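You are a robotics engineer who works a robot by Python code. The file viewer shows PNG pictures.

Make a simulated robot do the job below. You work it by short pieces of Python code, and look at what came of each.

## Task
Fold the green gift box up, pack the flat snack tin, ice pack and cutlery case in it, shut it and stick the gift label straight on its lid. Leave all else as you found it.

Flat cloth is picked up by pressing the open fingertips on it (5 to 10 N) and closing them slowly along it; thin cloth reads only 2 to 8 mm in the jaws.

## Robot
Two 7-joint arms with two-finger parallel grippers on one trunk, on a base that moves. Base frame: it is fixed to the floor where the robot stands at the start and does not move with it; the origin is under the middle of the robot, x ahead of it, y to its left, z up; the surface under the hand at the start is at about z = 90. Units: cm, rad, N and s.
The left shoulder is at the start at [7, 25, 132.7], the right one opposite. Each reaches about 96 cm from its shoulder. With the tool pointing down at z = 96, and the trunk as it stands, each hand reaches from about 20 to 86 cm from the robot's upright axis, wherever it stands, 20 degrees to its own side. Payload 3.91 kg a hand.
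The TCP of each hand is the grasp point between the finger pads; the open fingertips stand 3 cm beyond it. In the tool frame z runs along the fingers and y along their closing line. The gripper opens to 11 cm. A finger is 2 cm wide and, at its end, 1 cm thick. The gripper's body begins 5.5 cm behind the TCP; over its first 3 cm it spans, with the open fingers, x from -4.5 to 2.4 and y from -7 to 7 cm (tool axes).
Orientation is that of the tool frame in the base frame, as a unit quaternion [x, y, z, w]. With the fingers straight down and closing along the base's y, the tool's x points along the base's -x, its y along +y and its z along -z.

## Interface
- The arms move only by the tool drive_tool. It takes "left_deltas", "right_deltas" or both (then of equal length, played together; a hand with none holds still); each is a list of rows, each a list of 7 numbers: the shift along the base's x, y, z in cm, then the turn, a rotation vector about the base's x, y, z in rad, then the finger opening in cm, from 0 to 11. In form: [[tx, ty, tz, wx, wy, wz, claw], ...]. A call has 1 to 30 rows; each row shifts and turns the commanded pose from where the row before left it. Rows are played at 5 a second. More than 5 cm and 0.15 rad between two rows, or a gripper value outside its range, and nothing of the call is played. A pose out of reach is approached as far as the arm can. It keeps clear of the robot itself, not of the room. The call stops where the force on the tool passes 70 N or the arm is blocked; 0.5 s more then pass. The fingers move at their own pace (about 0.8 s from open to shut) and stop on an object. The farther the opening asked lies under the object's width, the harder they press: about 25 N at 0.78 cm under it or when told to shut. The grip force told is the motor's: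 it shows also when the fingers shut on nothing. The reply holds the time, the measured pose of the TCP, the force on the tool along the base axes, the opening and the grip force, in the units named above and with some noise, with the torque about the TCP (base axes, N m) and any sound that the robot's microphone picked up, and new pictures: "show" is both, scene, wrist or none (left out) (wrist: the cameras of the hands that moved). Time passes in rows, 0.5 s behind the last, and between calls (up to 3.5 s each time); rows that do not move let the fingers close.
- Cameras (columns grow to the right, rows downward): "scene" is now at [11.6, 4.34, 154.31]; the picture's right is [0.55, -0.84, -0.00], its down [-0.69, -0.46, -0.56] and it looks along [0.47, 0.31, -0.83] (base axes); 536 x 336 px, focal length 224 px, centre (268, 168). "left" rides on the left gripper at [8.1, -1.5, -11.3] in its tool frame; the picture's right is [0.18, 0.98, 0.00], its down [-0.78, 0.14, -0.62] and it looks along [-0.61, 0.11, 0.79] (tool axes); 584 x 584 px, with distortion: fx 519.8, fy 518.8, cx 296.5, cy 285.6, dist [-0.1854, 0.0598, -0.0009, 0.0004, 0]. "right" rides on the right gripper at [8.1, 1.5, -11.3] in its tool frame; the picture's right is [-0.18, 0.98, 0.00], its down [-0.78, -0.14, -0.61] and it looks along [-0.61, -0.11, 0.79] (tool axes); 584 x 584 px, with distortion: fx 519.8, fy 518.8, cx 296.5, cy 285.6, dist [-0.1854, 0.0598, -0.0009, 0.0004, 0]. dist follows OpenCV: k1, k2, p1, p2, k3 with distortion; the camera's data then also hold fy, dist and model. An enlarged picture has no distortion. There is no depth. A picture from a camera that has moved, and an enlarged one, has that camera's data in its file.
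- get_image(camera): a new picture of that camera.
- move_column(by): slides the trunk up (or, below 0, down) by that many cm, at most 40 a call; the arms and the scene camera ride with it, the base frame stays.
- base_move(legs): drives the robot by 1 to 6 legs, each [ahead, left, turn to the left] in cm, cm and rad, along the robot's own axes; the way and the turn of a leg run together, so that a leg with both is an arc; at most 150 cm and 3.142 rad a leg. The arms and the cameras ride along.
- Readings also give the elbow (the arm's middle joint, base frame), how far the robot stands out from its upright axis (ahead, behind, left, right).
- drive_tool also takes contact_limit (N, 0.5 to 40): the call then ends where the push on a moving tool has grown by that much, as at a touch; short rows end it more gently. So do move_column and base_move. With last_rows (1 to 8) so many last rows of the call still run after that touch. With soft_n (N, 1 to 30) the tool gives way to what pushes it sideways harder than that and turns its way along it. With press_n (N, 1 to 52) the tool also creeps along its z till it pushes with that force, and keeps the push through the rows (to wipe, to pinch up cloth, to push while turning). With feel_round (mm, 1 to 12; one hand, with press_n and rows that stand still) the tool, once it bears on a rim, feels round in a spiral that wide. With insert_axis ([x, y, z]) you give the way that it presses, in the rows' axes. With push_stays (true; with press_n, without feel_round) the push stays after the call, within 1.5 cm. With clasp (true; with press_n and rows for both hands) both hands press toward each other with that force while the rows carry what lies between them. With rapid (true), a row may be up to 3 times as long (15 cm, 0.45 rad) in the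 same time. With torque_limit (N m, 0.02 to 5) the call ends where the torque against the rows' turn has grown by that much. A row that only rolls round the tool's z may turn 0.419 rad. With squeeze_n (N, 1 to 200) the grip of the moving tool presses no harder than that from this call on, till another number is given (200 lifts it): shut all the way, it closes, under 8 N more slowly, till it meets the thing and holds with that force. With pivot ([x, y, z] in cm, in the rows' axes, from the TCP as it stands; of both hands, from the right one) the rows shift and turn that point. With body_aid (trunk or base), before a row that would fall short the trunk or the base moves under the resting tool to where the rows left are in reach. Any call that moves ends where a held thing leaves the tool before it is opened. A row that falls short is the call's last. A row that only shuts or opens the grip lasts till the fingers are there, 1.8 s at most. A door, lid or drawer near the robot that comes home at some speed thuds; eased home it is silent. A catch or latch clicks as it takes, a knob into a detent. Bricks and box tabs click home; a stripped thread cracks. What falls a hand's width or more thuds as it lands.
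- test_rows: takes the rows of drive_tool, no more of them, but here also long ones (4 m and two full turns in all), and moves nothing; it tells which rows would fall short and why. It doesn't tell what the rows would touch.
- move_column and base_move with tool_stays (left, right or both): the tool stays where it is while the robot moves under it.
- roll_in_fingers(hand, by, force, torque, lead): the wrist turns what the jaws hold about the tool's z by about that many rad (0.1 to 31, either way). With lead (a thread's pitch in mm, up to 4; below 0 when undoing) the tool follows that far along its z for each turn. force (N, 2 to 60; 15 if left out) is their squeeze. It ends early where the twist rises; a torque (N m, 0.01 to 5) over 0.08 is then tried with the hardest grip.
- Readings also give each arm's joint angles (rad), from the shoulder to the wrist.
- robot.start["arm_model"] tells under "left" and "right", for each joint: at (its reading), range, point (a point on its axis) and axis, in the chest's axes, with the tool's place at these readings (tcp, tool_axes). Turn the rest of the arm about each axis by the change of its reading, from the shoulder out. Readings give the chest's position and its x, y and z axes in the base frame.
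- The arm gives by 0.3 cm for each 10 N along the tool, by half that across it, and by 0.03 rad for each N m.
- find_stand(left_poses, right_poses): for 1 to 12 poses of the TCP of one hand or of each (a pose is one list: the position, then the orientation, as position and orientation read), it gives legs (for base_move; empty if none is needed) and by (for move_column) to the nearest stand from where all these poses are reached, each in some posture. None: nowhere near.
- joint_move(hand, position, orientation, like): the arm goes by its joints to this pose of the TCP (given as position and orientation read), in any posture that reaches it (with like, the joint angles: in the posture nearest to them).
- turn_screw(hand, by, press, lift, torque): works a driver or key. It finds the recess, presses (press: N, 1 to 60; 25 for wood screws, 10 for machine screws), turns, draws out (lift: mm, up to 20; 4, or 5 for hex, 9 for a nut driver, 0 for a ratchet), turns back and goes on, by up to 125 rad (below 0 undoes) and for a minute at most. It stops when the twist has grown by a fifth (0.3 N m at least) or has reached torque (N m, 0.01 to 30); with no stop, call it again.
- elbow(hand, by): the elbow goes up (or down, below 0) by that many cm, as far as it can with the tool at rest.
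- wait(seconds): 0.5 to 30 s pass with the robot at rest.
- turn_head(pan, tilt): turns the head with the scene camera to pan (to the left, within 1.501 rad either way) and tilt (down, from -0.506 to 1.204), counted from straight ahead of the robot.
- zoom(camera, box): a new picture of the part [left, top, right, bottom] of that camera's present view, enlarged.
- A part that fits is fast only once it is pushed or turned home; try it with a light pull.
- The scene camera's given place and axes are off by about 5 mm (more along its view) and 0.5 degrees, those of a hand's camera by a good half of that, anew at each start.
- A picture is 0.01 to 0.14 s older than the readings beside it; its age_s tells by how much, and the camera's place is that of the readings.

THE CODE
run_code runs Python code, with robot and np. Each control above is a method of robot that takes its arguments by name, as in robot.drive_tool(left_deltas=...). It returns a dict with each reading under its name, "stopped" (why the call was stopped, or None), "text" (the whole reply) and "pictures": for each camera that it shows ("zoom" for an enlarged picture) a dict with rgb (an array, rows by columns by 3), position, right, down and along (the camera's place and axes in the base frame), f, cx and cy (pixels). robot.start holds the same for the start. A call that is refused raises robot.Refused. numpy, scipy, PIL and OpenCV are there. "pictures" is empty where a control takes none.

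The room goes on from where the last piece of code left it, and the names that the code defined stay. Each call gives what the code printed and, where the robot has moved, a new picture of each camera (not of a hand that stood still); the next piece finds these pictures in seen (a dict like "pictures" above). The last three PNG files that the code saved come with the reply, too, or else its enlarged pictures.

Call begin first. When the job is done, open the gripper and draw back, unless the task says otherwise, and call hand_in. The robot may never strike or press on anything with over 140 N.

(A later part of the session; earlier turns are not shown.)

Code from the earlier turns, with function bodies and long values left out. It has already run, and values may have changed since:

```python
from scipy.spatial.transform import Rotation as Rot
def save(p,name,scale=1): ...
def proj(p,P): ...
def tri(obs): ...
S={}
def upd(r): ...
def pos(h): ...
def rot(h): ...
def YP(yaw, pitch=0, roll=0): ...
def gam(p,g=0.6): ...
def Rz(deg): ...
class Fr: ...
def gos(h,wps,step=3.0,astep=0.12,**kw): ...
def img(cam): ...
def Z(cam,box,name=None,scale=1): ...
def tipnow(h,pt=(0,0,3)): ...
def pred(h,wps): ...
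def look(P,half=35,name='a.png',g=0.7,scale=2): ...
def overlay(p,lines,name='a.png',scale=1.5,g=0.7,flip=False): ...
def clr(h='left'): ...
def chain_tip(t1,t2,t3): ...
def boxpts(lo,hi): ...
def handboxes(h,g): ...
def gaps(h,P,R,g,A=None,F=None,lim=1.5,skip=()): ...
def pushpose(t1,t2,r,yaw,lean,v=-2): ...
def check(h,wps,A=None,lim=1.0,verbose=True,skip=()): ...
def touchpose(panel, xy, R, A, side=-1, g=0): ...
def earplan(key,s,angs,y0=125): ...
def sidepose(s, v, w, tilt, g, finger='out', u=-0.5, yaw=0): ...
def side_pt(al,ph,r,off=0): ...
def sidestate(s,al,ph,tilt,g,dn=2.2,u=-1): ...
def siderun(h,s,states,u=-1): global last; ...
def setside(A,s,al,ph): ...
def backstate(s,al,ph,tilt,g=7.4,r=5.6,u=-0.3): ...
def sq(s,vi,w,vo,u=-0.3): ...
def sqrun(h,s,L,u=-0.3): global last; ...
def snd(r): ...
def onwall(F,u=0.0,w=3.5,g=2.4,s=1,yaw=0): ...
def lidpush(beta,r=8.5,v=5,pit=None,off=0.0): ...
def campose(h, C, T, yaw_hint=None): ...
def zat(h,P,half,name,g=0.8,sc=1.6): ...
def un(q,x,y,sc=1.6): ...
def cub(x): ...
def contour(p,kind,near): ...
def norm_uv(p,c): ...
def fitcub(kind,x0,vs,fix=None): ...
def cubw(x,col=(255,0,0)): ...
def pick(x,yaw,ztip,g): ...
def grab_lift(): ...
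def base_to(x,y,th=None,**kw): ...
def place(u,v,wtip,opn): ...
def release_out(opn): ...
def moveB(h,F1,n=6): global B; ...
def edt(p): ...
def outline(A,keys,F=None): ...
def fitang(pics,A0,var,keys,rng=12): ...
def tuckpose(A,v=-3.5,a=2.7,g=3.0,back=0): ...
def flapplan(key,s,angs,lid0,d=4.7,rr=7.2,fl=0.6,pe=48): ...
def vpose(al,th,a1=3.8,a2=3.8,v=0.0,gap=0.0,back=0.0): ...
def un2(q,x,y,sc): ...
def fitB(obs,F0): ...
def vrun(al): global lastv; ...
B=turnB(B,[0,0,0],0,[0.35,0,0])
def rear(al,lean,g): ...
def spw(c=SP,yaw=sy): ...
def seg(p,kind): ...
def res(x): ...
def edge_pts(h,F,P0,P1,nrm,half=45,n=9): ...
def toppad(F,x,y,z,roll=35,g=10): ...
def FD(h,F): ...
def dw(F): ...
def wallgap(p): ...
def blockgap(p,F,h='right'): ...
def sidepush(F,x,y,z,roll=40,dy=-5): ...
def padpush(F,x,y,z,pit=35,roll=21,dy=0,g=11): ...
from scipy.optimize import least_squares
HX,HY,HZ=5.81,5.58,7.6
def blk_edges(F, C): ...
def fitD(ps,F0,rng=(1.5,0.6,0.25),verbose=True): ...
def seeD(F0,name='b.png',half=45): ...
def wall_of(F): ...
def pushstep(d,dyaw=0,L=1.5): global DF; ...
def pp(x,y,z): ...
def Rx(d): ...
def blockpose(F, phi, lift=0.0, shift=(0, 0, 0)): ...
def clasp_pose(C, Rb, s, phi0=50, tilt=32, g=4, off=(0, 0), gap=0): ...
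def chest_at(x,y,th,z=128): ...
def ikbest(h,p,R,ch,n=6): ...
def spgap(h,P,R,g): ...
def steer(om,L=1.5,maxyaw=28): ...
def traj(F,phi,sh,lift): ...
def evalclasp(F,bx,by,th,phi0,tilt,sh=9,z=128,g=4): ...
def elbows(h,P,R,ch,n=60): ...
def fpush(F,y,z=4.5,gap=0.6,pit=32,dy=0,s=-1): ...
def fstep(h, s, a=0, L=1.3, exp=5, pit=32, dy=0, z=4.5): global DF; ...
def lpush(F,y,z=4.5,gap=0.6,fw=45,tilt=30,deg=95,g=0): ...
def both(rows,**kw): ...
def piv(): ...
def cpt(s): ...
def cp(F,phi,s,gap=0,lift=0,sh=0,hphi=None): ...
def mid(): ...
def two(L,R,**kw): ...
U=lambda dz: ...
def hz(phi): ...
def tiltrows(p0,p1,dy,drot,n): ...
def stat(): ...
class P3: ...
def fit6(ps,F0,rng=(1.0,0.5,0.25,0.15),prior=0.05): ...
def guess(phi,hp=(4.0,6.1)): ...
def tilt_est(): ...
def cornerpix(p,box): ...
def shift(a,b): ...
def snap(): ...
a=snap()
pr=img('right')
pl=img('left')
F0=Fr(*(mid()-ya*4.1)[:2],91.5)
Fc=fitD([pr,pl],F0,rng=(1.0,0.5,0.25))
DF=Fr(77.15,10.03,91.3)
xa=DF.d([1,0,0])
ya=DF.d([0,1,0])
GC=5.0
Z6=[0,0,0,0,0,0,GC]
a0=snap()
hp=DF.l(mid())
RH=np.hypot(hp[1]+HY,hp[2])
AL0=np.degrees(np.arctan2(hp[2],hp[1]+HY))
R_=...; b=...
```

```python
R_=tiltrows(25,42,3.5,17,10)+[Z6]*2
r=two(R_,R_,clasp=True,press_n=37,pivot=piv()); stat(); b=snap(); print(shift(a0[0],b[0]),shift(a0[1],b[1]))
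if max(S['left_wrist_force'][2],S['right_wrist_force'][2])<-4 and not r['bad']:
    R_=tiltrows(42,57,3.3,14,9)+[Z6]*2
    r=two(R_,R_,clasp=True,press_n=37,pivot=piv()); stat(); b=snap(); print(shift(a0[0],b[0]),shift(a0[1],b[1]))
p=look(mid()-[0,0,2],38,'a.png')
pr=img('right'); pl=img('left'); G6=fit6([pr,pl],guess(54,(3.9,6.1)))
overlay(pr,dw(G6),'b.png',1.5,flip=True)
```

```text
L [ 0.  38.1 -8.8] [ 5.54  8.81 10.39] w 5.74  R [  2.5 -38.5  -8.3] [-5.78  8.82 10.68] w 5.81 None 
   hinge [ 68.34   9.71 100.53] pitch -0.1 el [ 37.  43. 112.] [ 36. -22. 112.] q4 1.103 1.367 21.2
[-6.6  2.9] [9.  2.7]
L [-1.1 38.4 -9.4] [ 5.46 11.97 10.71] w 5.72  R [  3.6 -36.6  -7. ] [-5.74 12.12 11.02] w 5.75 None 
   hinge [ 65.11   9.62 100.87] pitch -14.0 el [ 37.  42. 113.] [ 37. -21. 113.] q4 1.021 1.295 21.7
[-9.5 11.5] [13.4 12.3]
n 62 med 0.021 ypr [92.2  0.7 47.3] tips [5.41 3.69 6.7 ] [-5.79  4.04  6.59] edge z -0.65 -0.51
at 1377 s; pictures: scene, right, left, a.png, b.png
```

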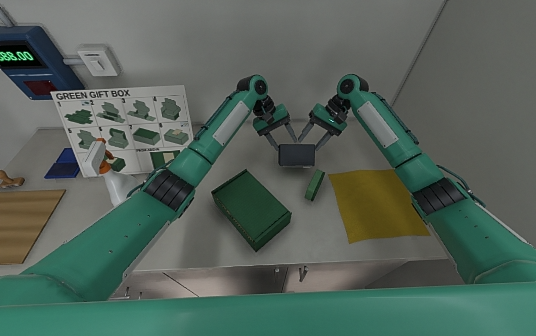

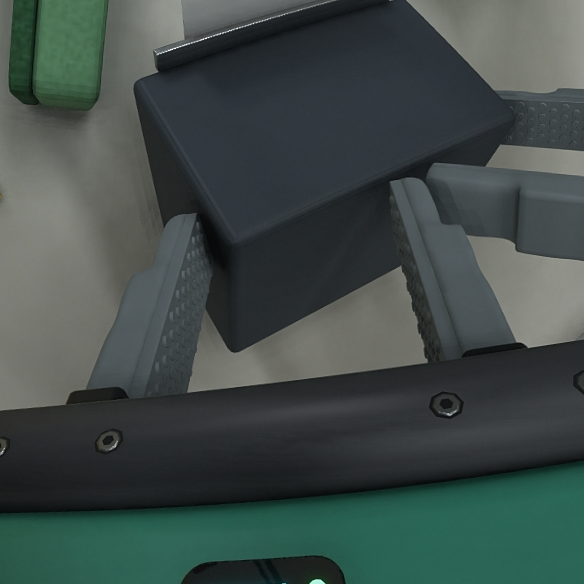

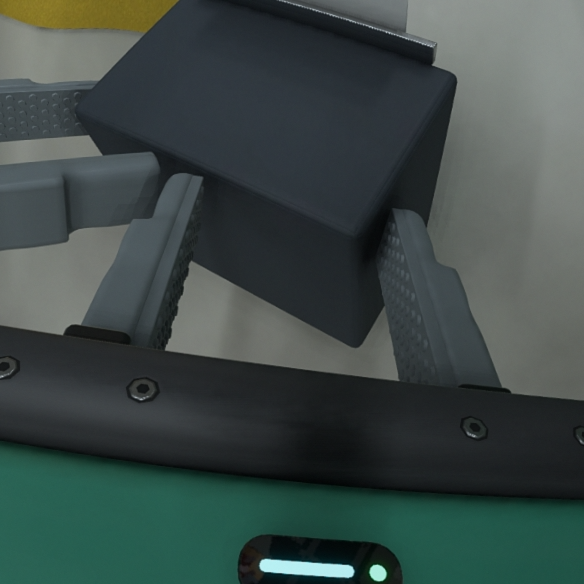

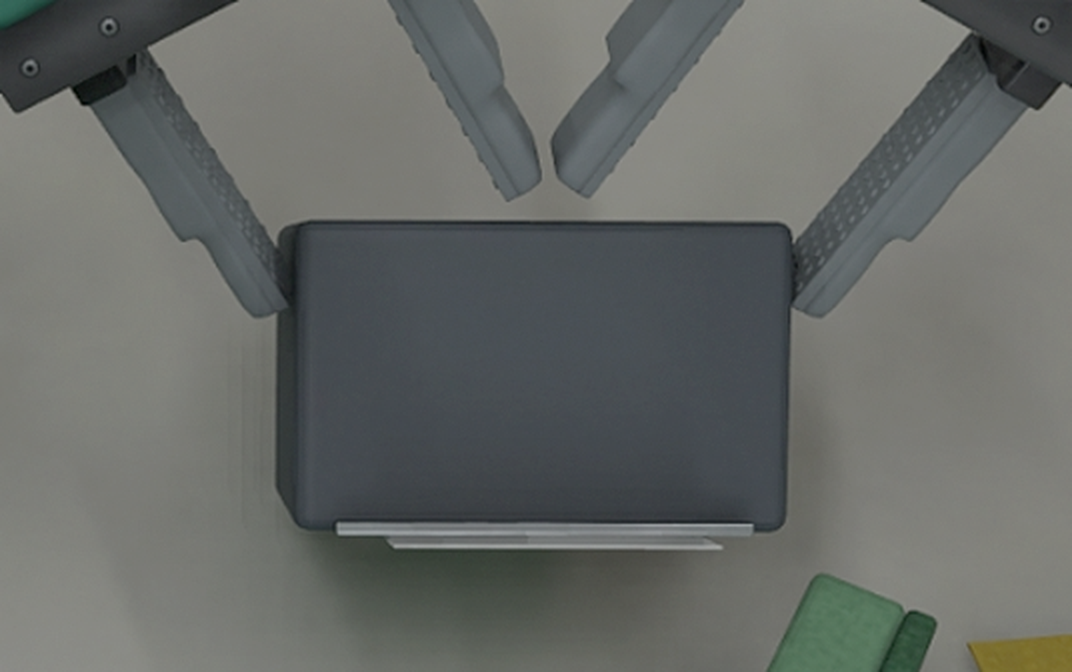

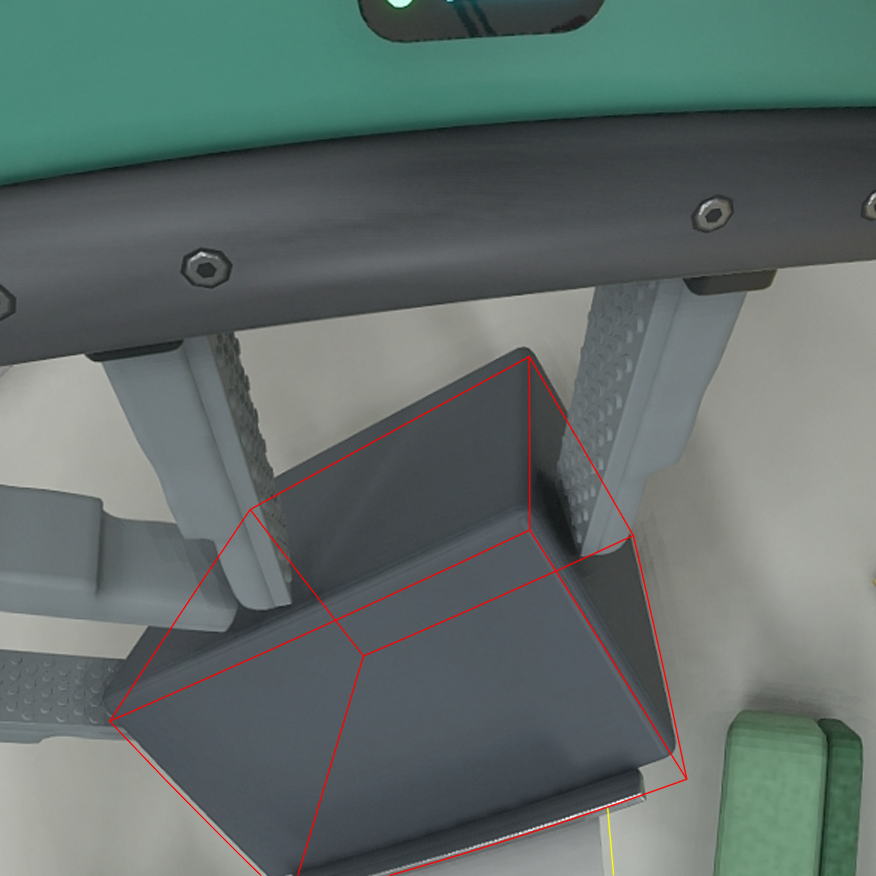

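```python
RH=11.4; AL0=32.6
def arcrows(p0,p1,drot,n,ez=0,ey=0):
    ph=np.radians(AL0+np.linspace(p0,p1,n+1))
    return [list(ya*(RH*(np.cos(b)-np.cos(a))+ey/n)+np.array([0,0,RH*(np.sin(b)-np.sin(a))+ez/n]))+list(xa*np.radians(drot)/n)+[GC] for a,b in zip(ph[:-1],ph[1:])]
R_=arcrows(44,62,-2,9,ez=-0.1)+[Z6]*2
r=two(R_,R_,clasp=True,press_n=30,pivot=piv()); stat()
p=look(mid()-[0,0,2],38,'a.png')
if not r['bad']:
    R_=arcrows(62,77,-4,8,ez=0.1)+[Z6]*2
    r=two(R_,R_,clasp=True,press_n=27,pivot=piv()); stat()
p=look(mid()-[0,0,2],38,'b.png')
```

```text
L [ 0.2 28.5 -5.9] [ 5.53  8.56 11.31] w 5.6  R [  0.5 -31.2  -4.1] [-5.79  8.58 11.34] w 5.63 None 
   hinge [ 68.58   9.71 101.32] pitch -12.7 el [ 39.  41. 116.] [ 39. -19. 114.] q4 0.848 1.152 22.9
L [-2.2 27.3 -4.7] [ 5.57  5.6  10.68] w 5.54  R [  1.9 -27.8  -3.4] [-5.93  5.8  10.76] w 5.53 None 
   hinge [ 71.46   9.72 100.72] pitch -8.6 el [ 40.  40. 118.] [ 40. -18. 115.] q4 0.724 1.07 23.9
at 1384 s; pictures: scene, right, left, a.png, b.png
```

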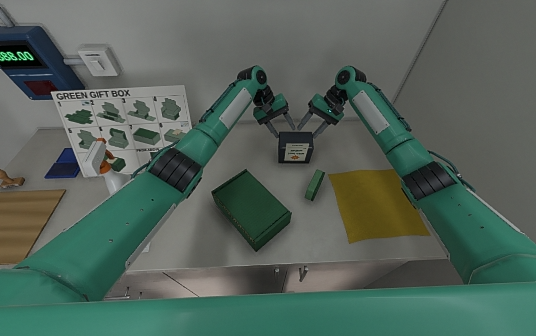

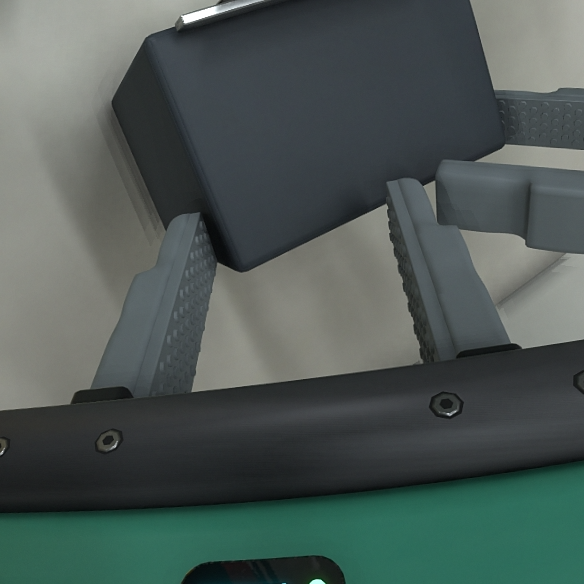

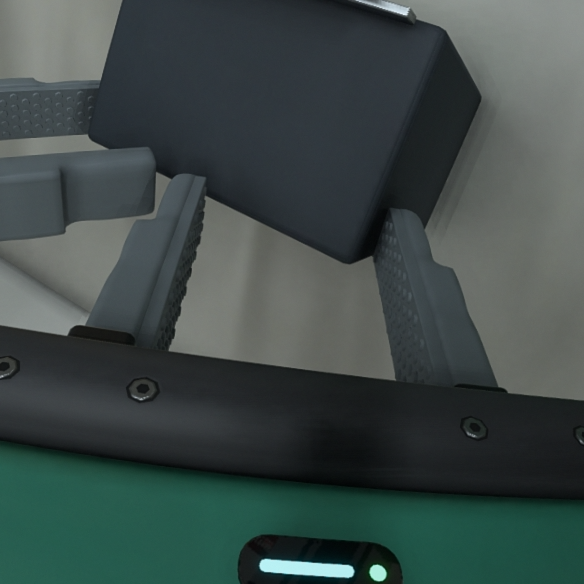

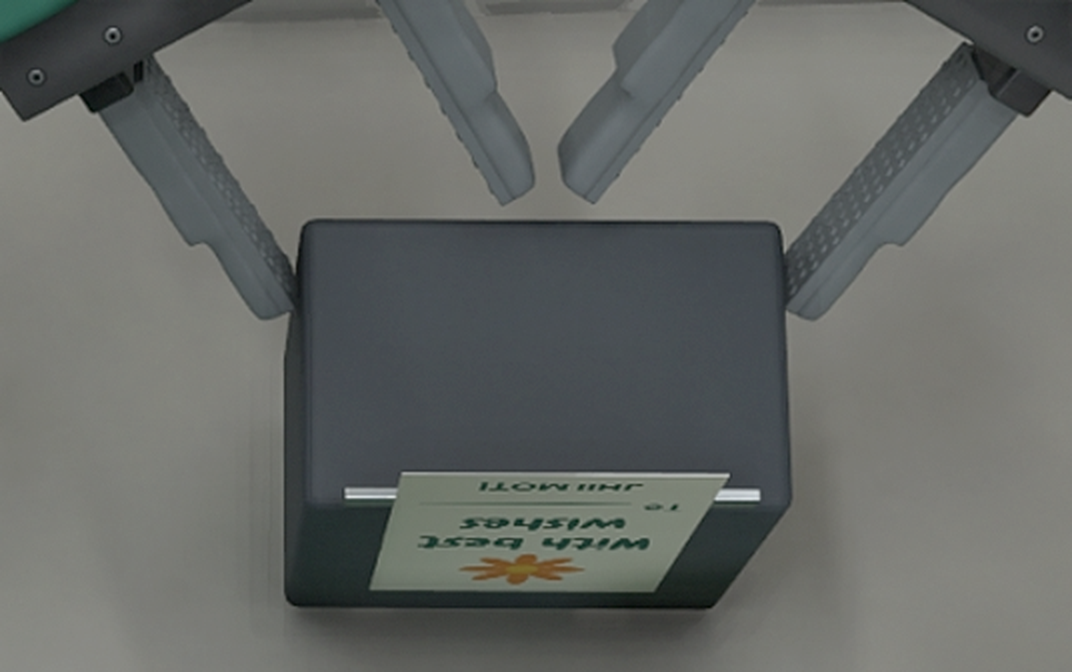

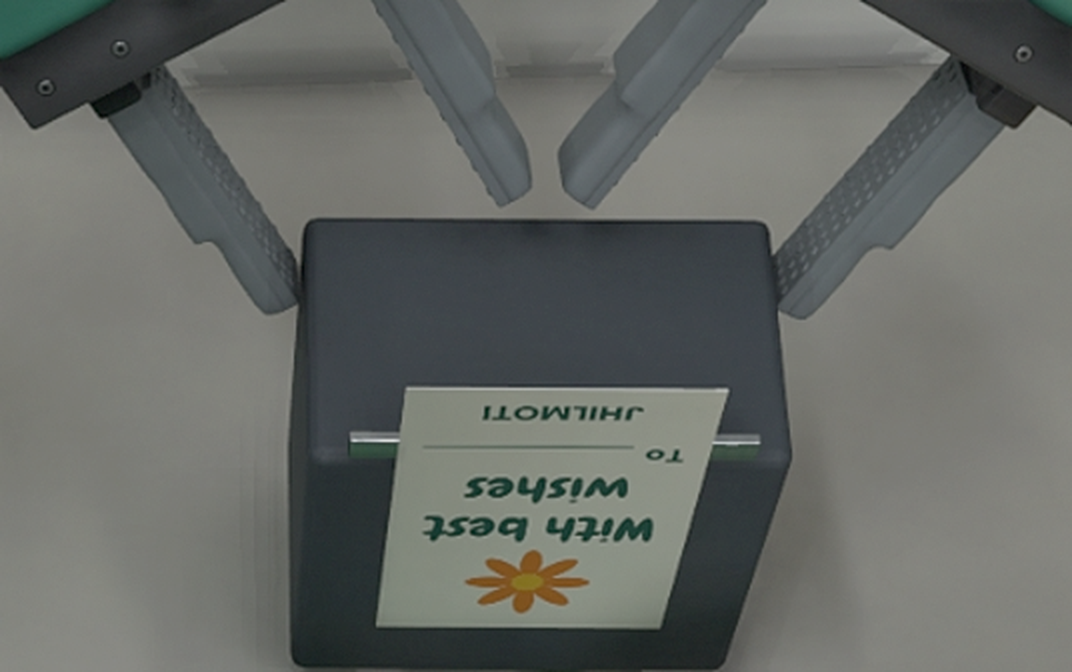

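```python
R_=arcrows(77,87,-3,6,ez=0.1)+[Z6]*2
r=two(R_,R_,clasp=True,press_n=22,pivot=piv()); stat()
for i in range(5):
    if S['left_wrist_force'][2]+S['right_wrist_force'][2]>1: break
    R_=[list(-ya*0.3+[0,0,-0.25])+[0,0,0,GC],Z6]
    r=two(R_,R_,clasp=True,press_n=18,pivot=piv()); stat()
HS=mid().copy()
r=two([Z6]*5,[Z6]*5,clasp=True,press_n=6,pivot=piv()); stat()
r=two([list(xa*0.3)+[0,0,0,GC]]*4+[Z6],[list(-xa*0.3)+[0,0,0,GC]]*4+[Z6]); print(r['text'].count('sound'))
PEND={h:(pos(h).copy(),rot(h)) for h in('left','right')}
p=look(mid()-[2,0,2],42,'a.png')
```

```text
L [-1.5 20.8 -4.8] [5.73 3.76 9.94] w 5.44  R [  0.8 -22.8  -6.9] [-5.87  4.07  9.94] w 5.53 None 
   hinge [73.24  9.87 99.94] pitch -5.5 el [ 40.  39. 119.] [ 40. -18. 115.] q4 0.658 1.03 24.1
L [-4.3 18.5 -1.6] [5.72 3.68 9.78] w 5.38  R [ -0.7 -18.7  -4.4] [-5.87  3.93  9.86] w 5.4 None 
   hinge [73.34  9.87 99.82] pitch -5.4 el [ 40.  39. 119.] [ 40. -17. 116.] q4 0.635 1.005 24.6
L [-6.5 17.9  3.2] [5.73 3.55 9.86] w 5.32  R [ -3.6 -19.7   2.5] [-5.9  3.7  9.8] w 5.37 None 
   hinge [73.53  9.86 99.83] pitch -5.8 el [ 41.  38. 120.] [ 41. -17. 115.] q4 0.579 0.977 25.1
L [ 0.6  5.2 -0.3] [5.72 3.31 9.82] w 5.13  R [ 0.1 -6.6  0.1] [-6.    3.35  9.82] w 5.14 None 
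   hinge [73.83  9.81 99.82] pitch -5.5 el [ 40.  39. 119.] [ 40. -17. 115.] q4 0.62 0.986 24.5
L [ 0.4  0.3 -0.5] [6.97 3.47 9.87] w 5.02  R [0.4 0.1 0.4] [-7.    3.47  9.7 ] w 5.05 None 
0
at 1390 s; pictures: scene, right, left, a.png
```

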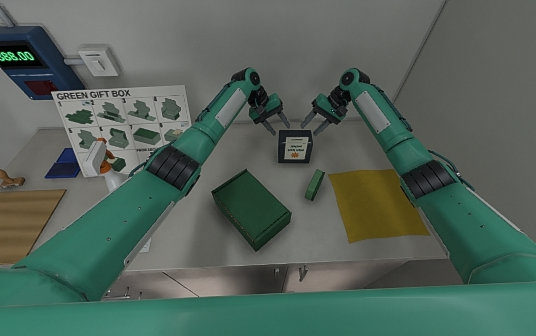

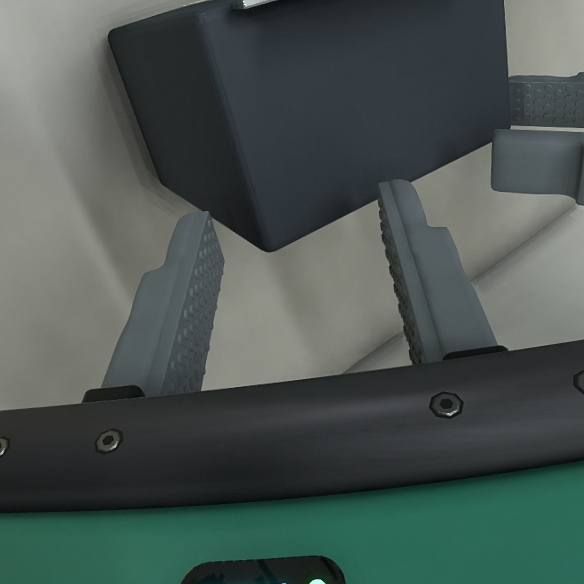

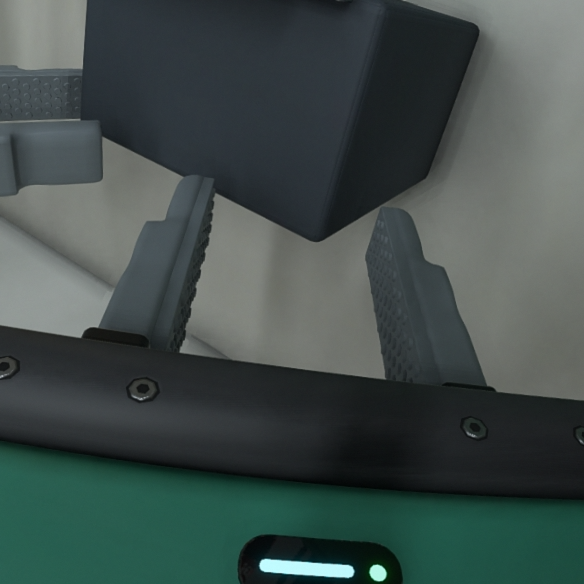

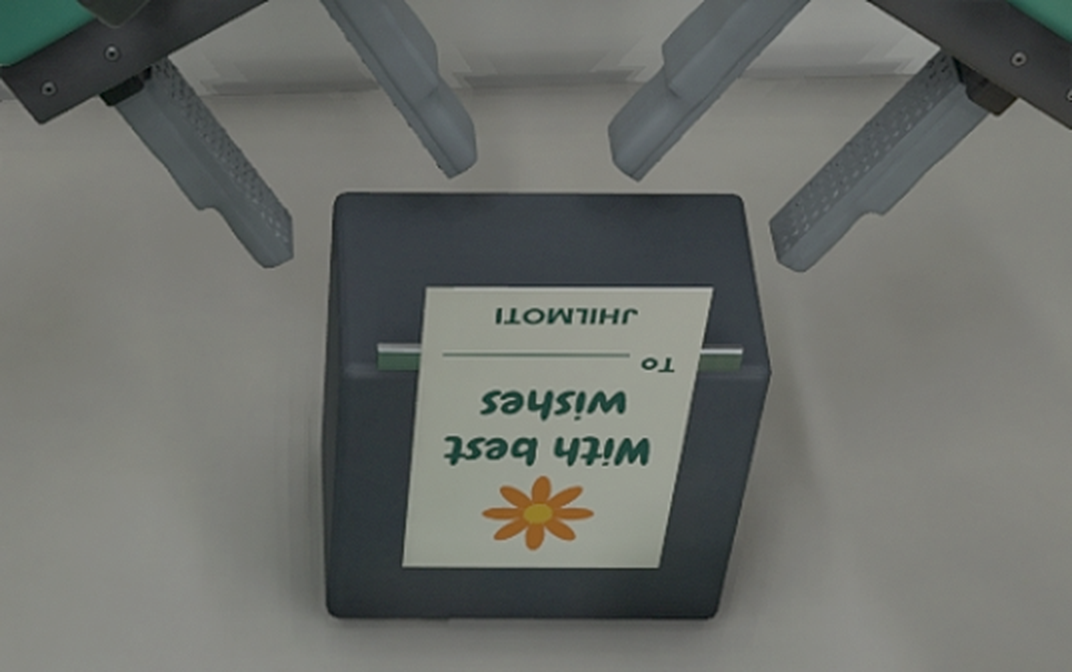

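```python
r=gos('right',[(pos('right')+[0,-2,3],rot('right'),GC),(np.array([74,-6,110.]),YP(0,15,20),GC)],step=2.5)
r=gos('left',[(pos('left')+[-1,2,3],rot('left'),GC),(np.array([69,19,110.]),YP(0,0,-25),GC)],step=2.5); print(clr())
DS=Fr(67.7,9.85,91.3)   # origin on the counter under the label plane; y' points to the robot
def apply_pose(opt,a=9,h=1.35,d=1.8,v0=-2.0,g=0):
    z=B.d([np.cos(np.radians(a)),0,-np.sin(np.radians(a))]); up=B.d([np.sin(np.radians(a)),0,np.cos(np.radians(a))]); y=-up if opt==1 else up
    R=Rot.from_matrix(np.c_[np.cross(y,z),y,z]); return (B.w([-5.08+d,v0,7.35+h])-3*z,R,g)
for opt,yaw in((1,-90),(2,90)):
    wp=(np.array([67.7,9.85,105.6]),YP(yaw+1.3),2)
    W=[(wp[0]+[0,0,4],wp[1],2),wp,(wp[0]+[-2,0,11],wp[1],0),(np.array([55,22,117.]),YP(yaw/2,0),0),(np.array([50,25,117.]),YP(0,0),0),(np.array([45,28,117.]),YP(-yaw/2-23,0),0),(np.array([42,28,117.]),YP(-yaw-47,0),0)]
    ap=apply_pose(opt); W+=[(ap[0]+[0,0,10],ap[1],0),ap]
    print('opt',opt); pred('left',W); print(gaps('left',*ap,lim=2))
```

```text
t=1392.1 stop=None
 right p=[ 74.11  -5.98 110.08] z=[ 0.25  0.34 -0.91] y=[-0.09  0.94  0.33] F=[0.0, -0.3, 0.4] T=[0.0, 0.0, 0.02] w=5.05 g=0.0 el=[ 37. -27. 116.]
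t=1394.0 stop=None
 left p=[ 69.02  18.94 110.07] z=[ 0.   -0.43 -0.9 ] y=[-0.    0.9  -0.43] F=[-0.9, -0.9, -0.1] T=[0.03, -0.01, -0.01] w=5.02 g=0.1 el=[ 38.  45. 115.]
(18.4, 41.1)
opt 1
 pred left err 0.00 q [ 1.26 -0.18 -1.1   0.85  0.99 -1.73 -0.71] elbow [ 42.  36. 124.] wrist [ 68.  10. 129.] bottle 28.5
 pred left err 0.00 q [ 1.21 -0.19 -1.13  0.82  0.96 -1.67 -0.73] elbow [ 41.  36. 122.] wrist [ 68.  10. 125.] bottle 28.5
 pred left err 0.00 q [ 1.31 -0.15 -1.05  0.99  1.03 -1.86 -0.63] elbow [ 43.  37. 126.] wrist [ 66.  10. 136.] bottle 27.8
 pred left err 0.00 q [ 1.21  0.25 -1.08  1.66  1.23 -1.97  0.4 ] elbow [ 40.  53. 122.] wrist [ 55.  22. 136.] bottle 13.5
 pred left err 0.00 q [ 1.2   0.37 -1.1   1.86  1.31 -1.97  1.29] elbow [ 39.  57. 122.] wrist [ 50.  25. 136.] bottle 11.9
 pred left err 0.00 q [ 1.18  0.47 -1.1   2.05  1.37 -1.97  1.77] elbow [ 37.  61. 122.] wrist [ 45.  28. 136.] bottle 12.4
 pred left err 0.00 q [ 1.18  0.49 -1.11  2.14  1.4  -1.97  2.22] elbow [ 36.  62. 122.] wrist [ 42.  28. 136.] bottle 12.6
 pred left err 0.00 q [ 0.15  0.87 -0.84  2.37  0.05 -0.36  2.2 ] elbow [  7.  72. 109.] wrist [ 27.  41. 112.] bottle 29.1
 pred left err 0.00 q [-0.    0.78 -0.82  2.15 -0.08 -0.13  2.16] elbow [  3.  70. 106.] wrist [ 27.  41. 102.] bottle 29.8
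{'tip1/front': 1.0, 'fin1/front': 0.2, 'tip-1/front': 1.9, 'fin-1/front': 1.7, 'tip1/lid': 0.2, 'fin1/lid': 0.2, 'tip-1/lid': 1.2, 'fin-1/lid': 1.6, 'tip1/tuck': 0.8, 'fin1/tuck': 0.2, 'tip-1/tuck': 1.8, 'fin-1/tuck': 1.7}
opt 2
 pred left err 0.00 q [ 1.1  -0.31 -0.67  0.85  0.49 -1.87  2.27] elbow [ 39.  32. 119.] wrist [ 68.  10. 129.] bottle 32.8
 pred left err 0.00 q [ 1.06 -0.31 -0.69  0.81  0.47 -1.8   2.26] elbow [ 38.  32. 118.] wrist [ 68.  10. 125.] bottle 32.9
 pred left err 0.00 q [ 1.21 -0.23 -0.82  0.98  0.75 -1.97  2.42] elbow [ 41.  34. 123.] wrist [ 66.  10. 136.] bottle 29.9
 pred left err 0.00 q [ 1.21  0.25 -1.08  1.66  1.23 -1.97  1.97] elbow [ 40.  53. 122.] wrist [ 55.  22. 136.] bottle 13.5
 pred left err 0.00 q [ 1.22  0.37 -1.12  1.86  1.32 -1.95  1.3 ] elbow [ 39.  58. 123.] wrist [ 50.  25. 136.] bottle 12.0
 pred left err 0.00 q [ 1.24  0.5  -1.17  2.05  1.41 -1.9   0.21] elbow [ 37.  62. 124.] wrist [ 45.  28. 136.] bottle 13.1
 pred left err 0.00 q [ 1.28  0.53 -1.22  2.14  1.45 -1.87 -0.91] elbow [ 37.  63. 125.] wrist [ 42.  28. 136.] bottle 14.0
 pred left err 0.00 q [ 0.23  0.91 -0.93  2.37 -0.12 -0.36 -0.75] elbow [  9.  74. 110.] wrist [ 27.  41. 112.] bottle 28.7
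 pred left err 0.00 q [ 0.03  0.8  -0.86  2.15 -0.28 -0.13 -0.77] elbow [  4.  70. 106.] wrist [ 27.  41. 102.] bottle 29.7
{'tip1/front': 1.9, 'fin1/front': 1.7, 'tip-1/front': 1.0, 'fin-1/front': 0.2, 'tip1/lid': 1.2, 'fin1/lid': 1.6, 'tip-1/lid': 0.2, 'fin-1/lid': 0.2, 'tip1/tuck': 1.8, 'fin1/tuck': 1.7, 'tip-1/tuck': 0.8, 'fin-1/tuck': 0.2}
at 1394 s; pictures: scene, right, left
```

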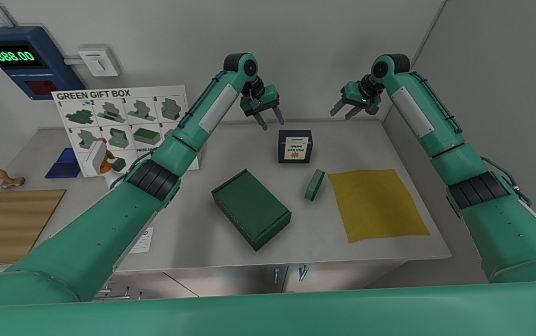

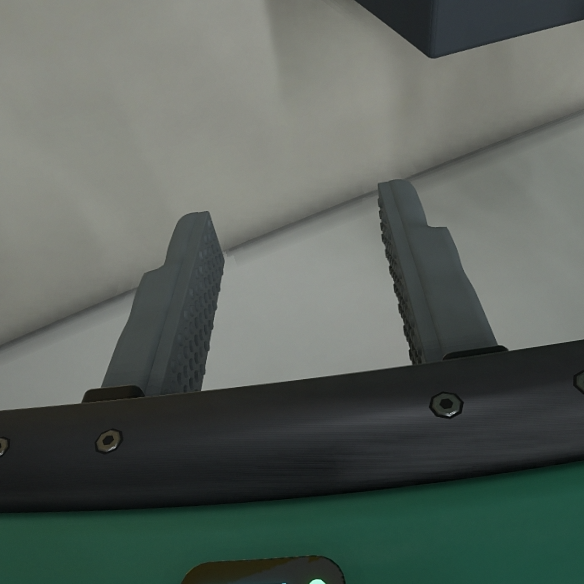

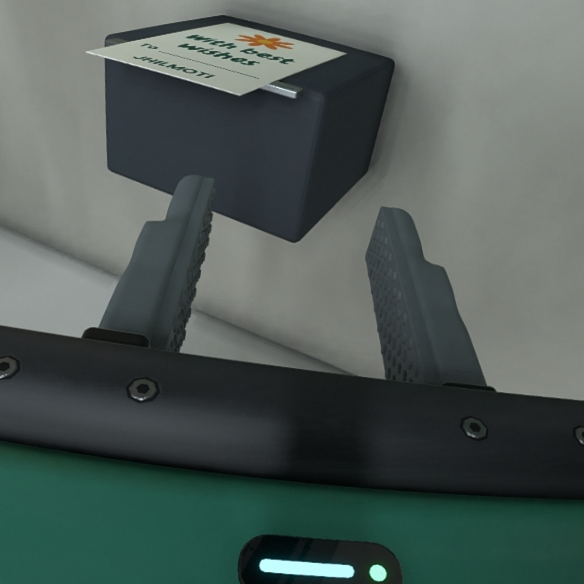

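```python
pl=img('left'); q=Z('left',[70,0,370,130]); save(gam(q,0.9),'a.png',1.8)
ps=look([68,9.85,98],25,'b.png',0.9); print(q['rgb'].shape,ps['rgb'].shape)
```

```text
(584, 584, 3) (336, 536, 3)
at 1394 s; pictures: a.png, b.png
```

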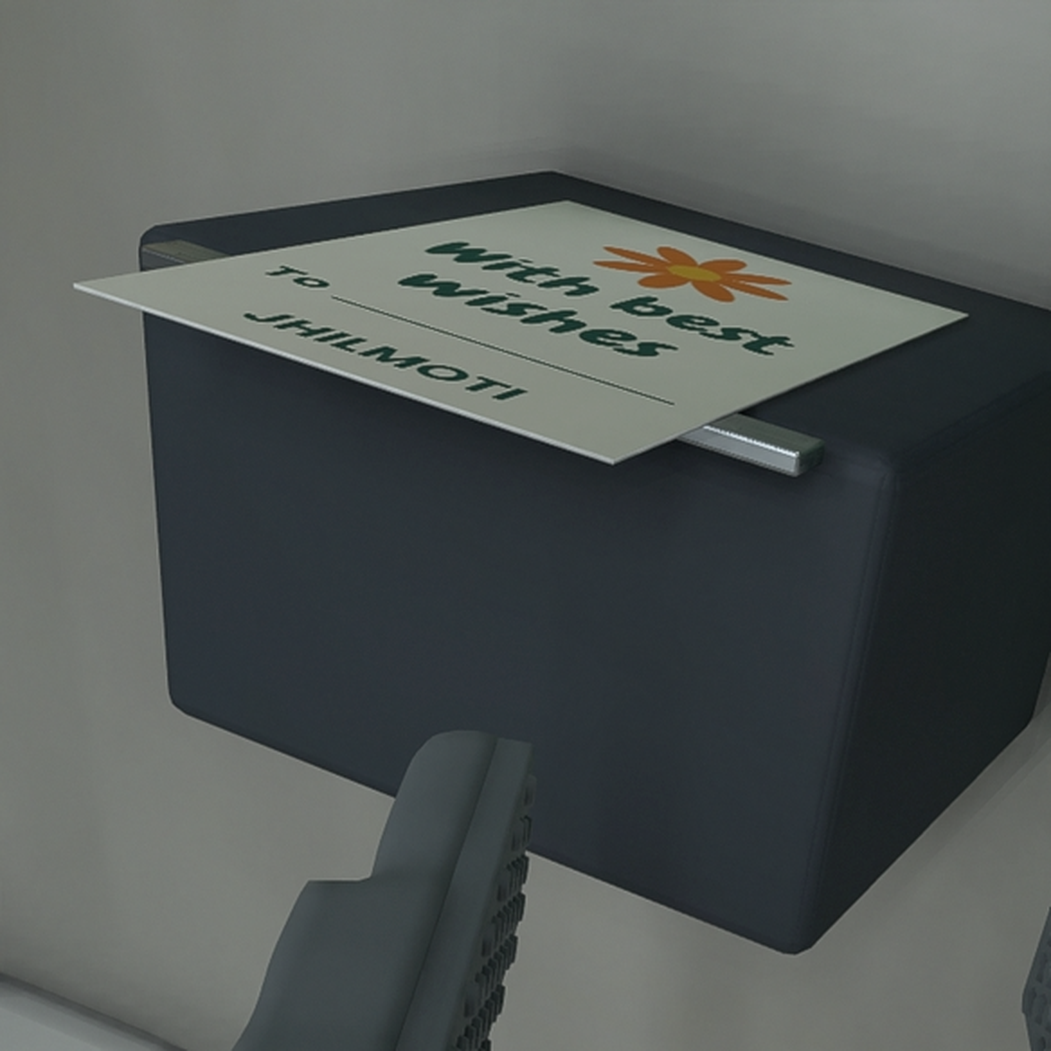

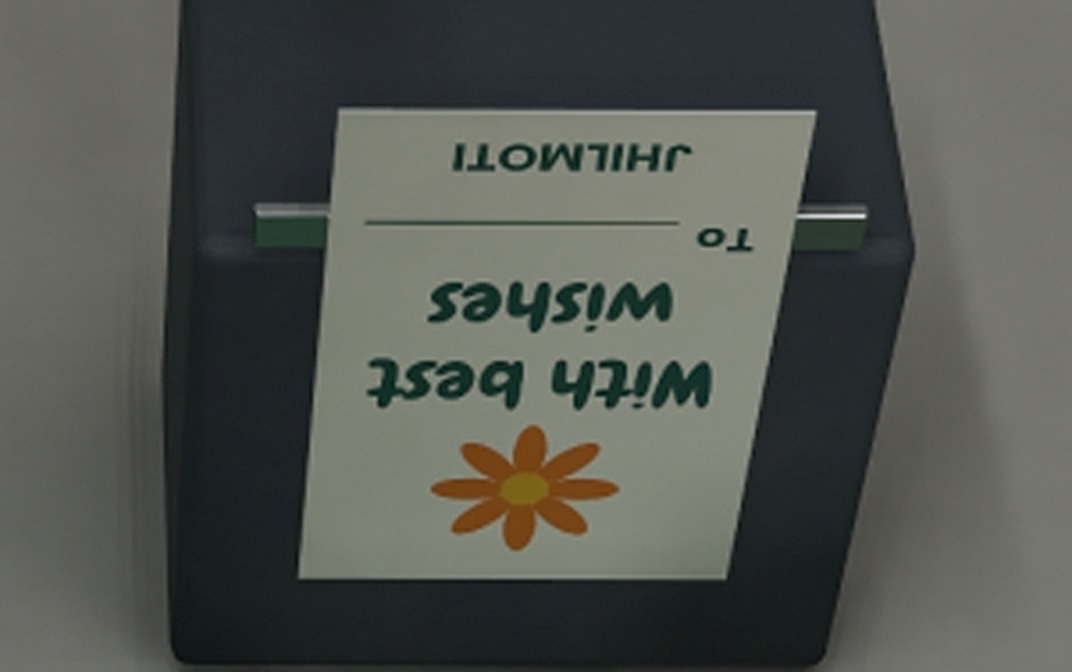

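```python
cw=[(74,286),(614,463),(968,315),(567,200)]  # top-right(y-), top-left(y+), bottom-left, bottom-right
cs=[(817,111),(339,108),(298,578),(726,579)]
for a,b in zip(cw,cs): print(tri([(q,(a[0]+.5)/1.8-.5,(a[1]+.5)/1.8-.5),(ps,(b[0]+.5)/2-.5,(b[1]+.5)/2-.5)]))
LC=np.array([[-3.81,0,0],[3.81,0,0],[3.81,0,-10.16],[-3.81,0,-10.16]])
def res(x):
    R=Rz(x[3]); return np.concatenate([proj(q,x[:3]+R.apply(c))[0]-((np.array(a)+.5)/1.8-.5) for c,a in zip(LC,cw)])
o=least_squares(res,[67.7,9.85,104.4,91.3]); print(o.x.round(2),o.fun.round(1)); TAB=o.x.copy()
r=upd(robot.move_column(by=4,tool_stays='both')); print(S['chest position'],S['left_elbow'],S['right_elbow'])
RPN=YP(TAB[3]-180)
W=[(np.array([TAB[0],14,111.]),YP(-50,0,-10),3),(np.array([TAB[0],TAB[1],TAB[2]+4.2]),RPN,2.5)]
check('left',W); r=gos('left',W,step=2.5)
p=img('left'); lab=np.array([TAB[:3]+Rz(TAB[3]).apply(c) for c in LC[[0,1,2,3,0]]]); overlay(p,[(lab,(255,0,0))],'a.png',1.6,flip=True)
```

```text
(array([ 67.24,   6.05, 104.17]), array([0.04, 0.04]))
(array([ 67.07,  13.6 , 104.15]), array([0.04, 0.04]))
(array([67.12, 13.52, 92.64]), array([0.1, 0.1]))
(array([67.25,  5.97, 92.76]), array([0.09, 0.09]))
[ 66.99  10.15 104.49  91.74] [  0.6  -1.8   9.7  -1.6  -1.2   3.2 -14.4   1.6]
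[-0.78, 17.29, 138.81] [37.63, 45.17, 117.91] [35.75, -26.59, 119.07]
check left ikerr 0.0 elbow y 37 bottle 19 {}
t=1399.0 stop=None
 left p=[ 66.87  10.12 108.63] z=[ 0. -0. -1.] y=[ 1.    0.03 -0.  ] F=[0.2, 0.3, 0.5] T=[0.01, 0.03, 0.0] w=2.51 g=0.1 el=[ 41.  37. 125.]
at 1399 s; pictures: scene, left, a.png
```

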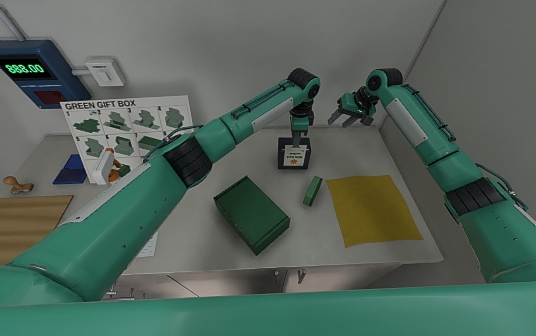

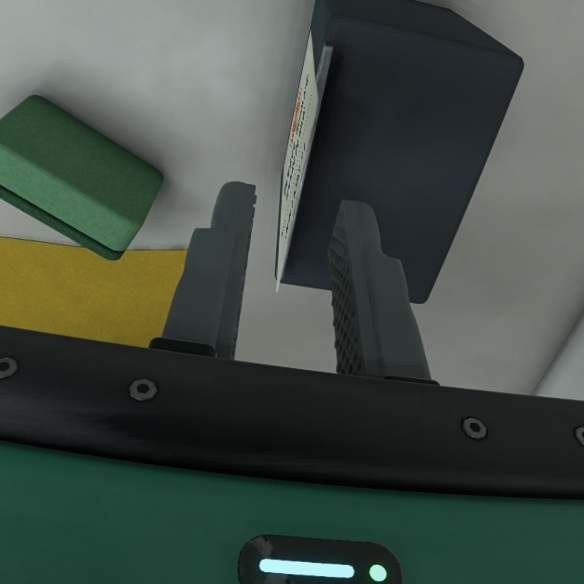

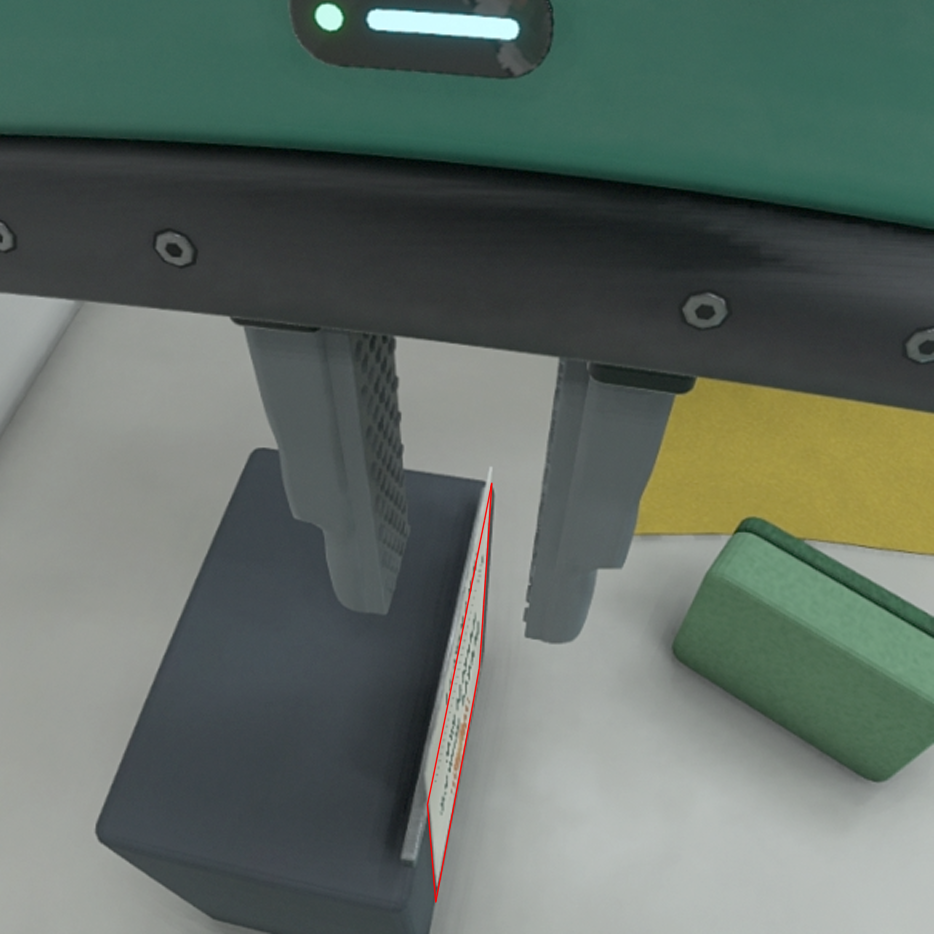

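```python
LL=11.43; LC=np.array([[-3.81,0,0],[3.81,0,0],[3.81,0,-LL],[-3.81,0,-LL]])
def res(x):
    R=Rz(x[3]); return np.concatenate([proj(q,x[:3]+R.apply(c))[0]-((np.array(a)+.5)/1.8-.5) for c,a in zip(LC,cw)])
o=least_squares(res,[67.7,9.85,104.4,91.3]); print(o.x.round(2),o.fun.round(1)); TAB=o.x.copy()
q2=Z('left',[170,10,470,310]); lab=np.array([TAB[:3]+Rz(TAB[3]).apply(c) for c in LC[[0,1,2,3,0]]])
overlay(q2,[(lab,(255,0,0))],'a.png',1.8,flip=False); save(gam(q2,0.8),'b.png',1.8)
```

```text
[ 67.27   9.6  103.96  91.26] [ 0.5 -0.  -2.1 -0.   1.1 -0.   1.5  0.1]
at 1399 s; pictures: a.png, b.png
```

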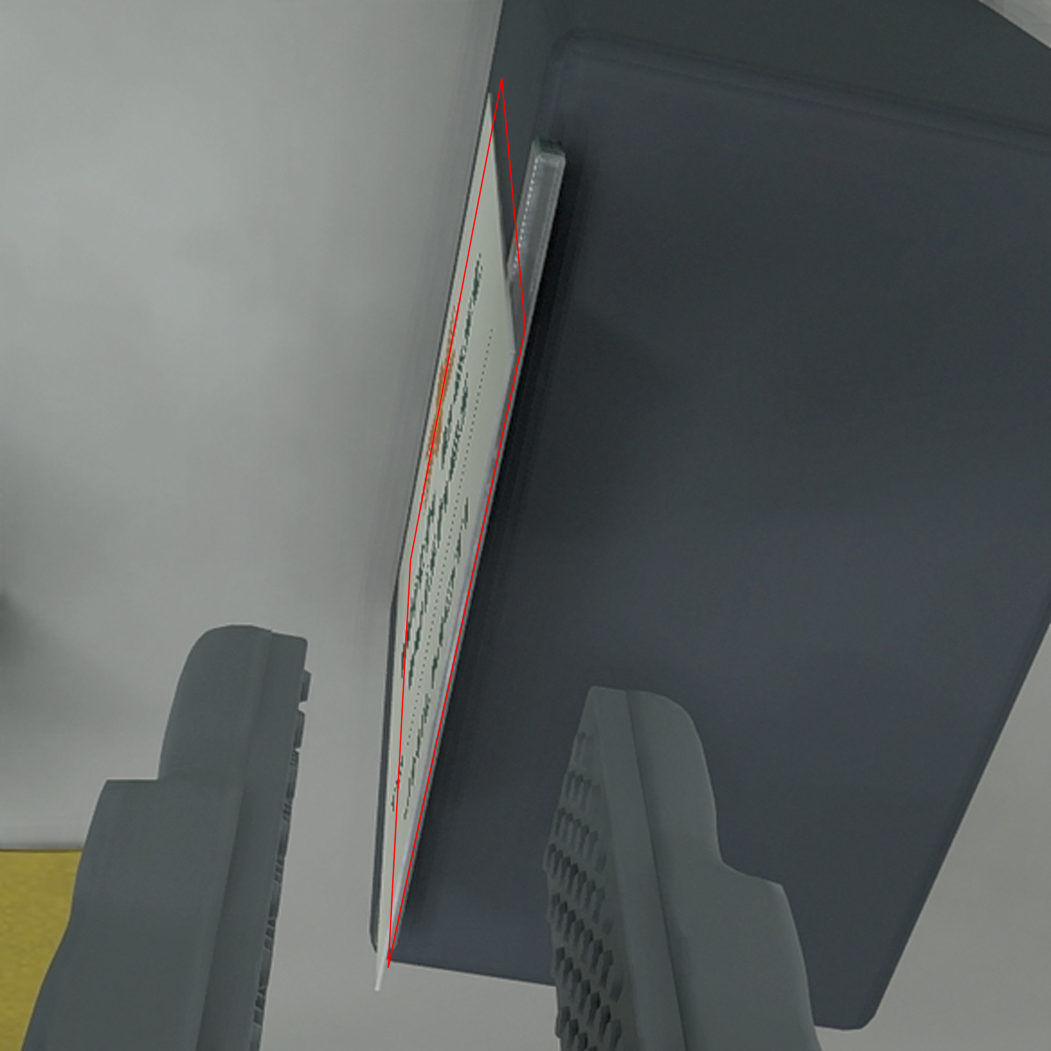

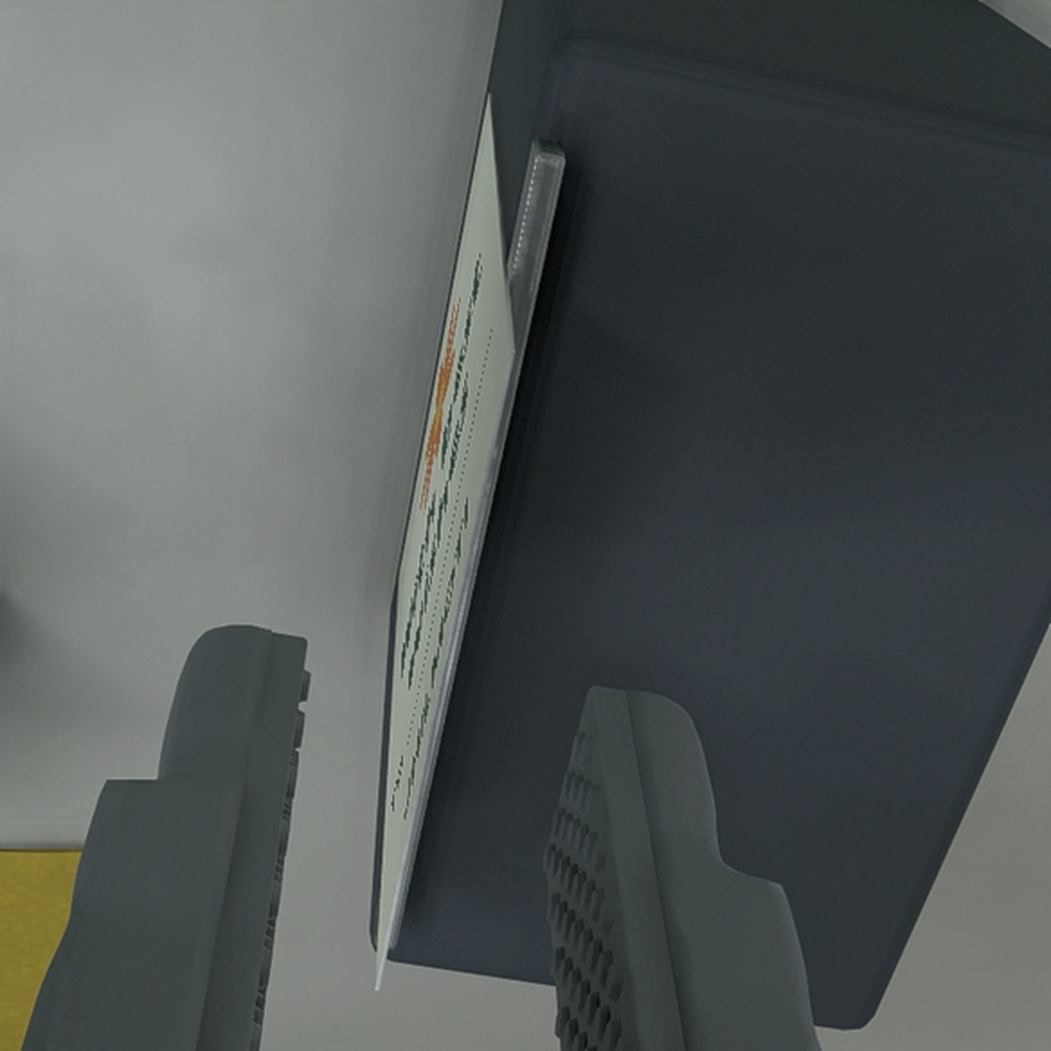

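```python
c2=[(377,990),(514,350),(489,94)]
def res(x):
    R=Rz(x[3]); L=LC.copy(); L[2:,2]=-x[4]
    return np.concatenate([proj(q,x[:3]+R.apply(c))[0]-((np.array(a)+.5)/1.8-.5) for c,a in zip(L,cw)]+[proj(q2,x[:3]+R.apply(c))[0]-((np.array(a)+.5)/1.8-.5) for c,a in zip(L,c2)])
o=least_squares(res,[67.7,9.85,104.4,91.3,11.4]); print(o.x.round(2),o.fun.round(1)); TAB=o.x.copy()
RPN=YP(TAB[3]-180); PPN=np.array([TAB[0],TAB[1],TAB[2]+3-1.8])
r=gos('left',[(PPN+[0,0,2.8],RPN,2.0),(PPN,RPN,2.0)],step=0.7,contact_limit=3)
print(pos('left')-PPN)
q3=Z('left',[170,60,410,300]); save(gam(q3,0.8),'a.png',1.6)
ps=look(TAB[:3]-[0,0,2],25,'b.png',0.9)
```

```text
[ 67.26   9.43 103.91  91.45  11.53] [-3.9 -2.1 -8.1 -4.  -2.3 -3.  -0.7 -1.5  4.9 -8.   2.5 -3.   4.6 -3.1]
t=1401.0 stop=None
 left p=[ 67.37   9.39 105.18] z=[-0. -0. -1.] y=[ 1.    0.03 -0.  ] F=[-0.6, 0.1, 0.3] T=[0.02, -0.02, -0.03] w=2.03 g=0.0 el=[ 40.  35. 124.]
[ 0.11 -0.04  0.07]
at 1401 s; pictures: scene, left, a.png, b.png
```

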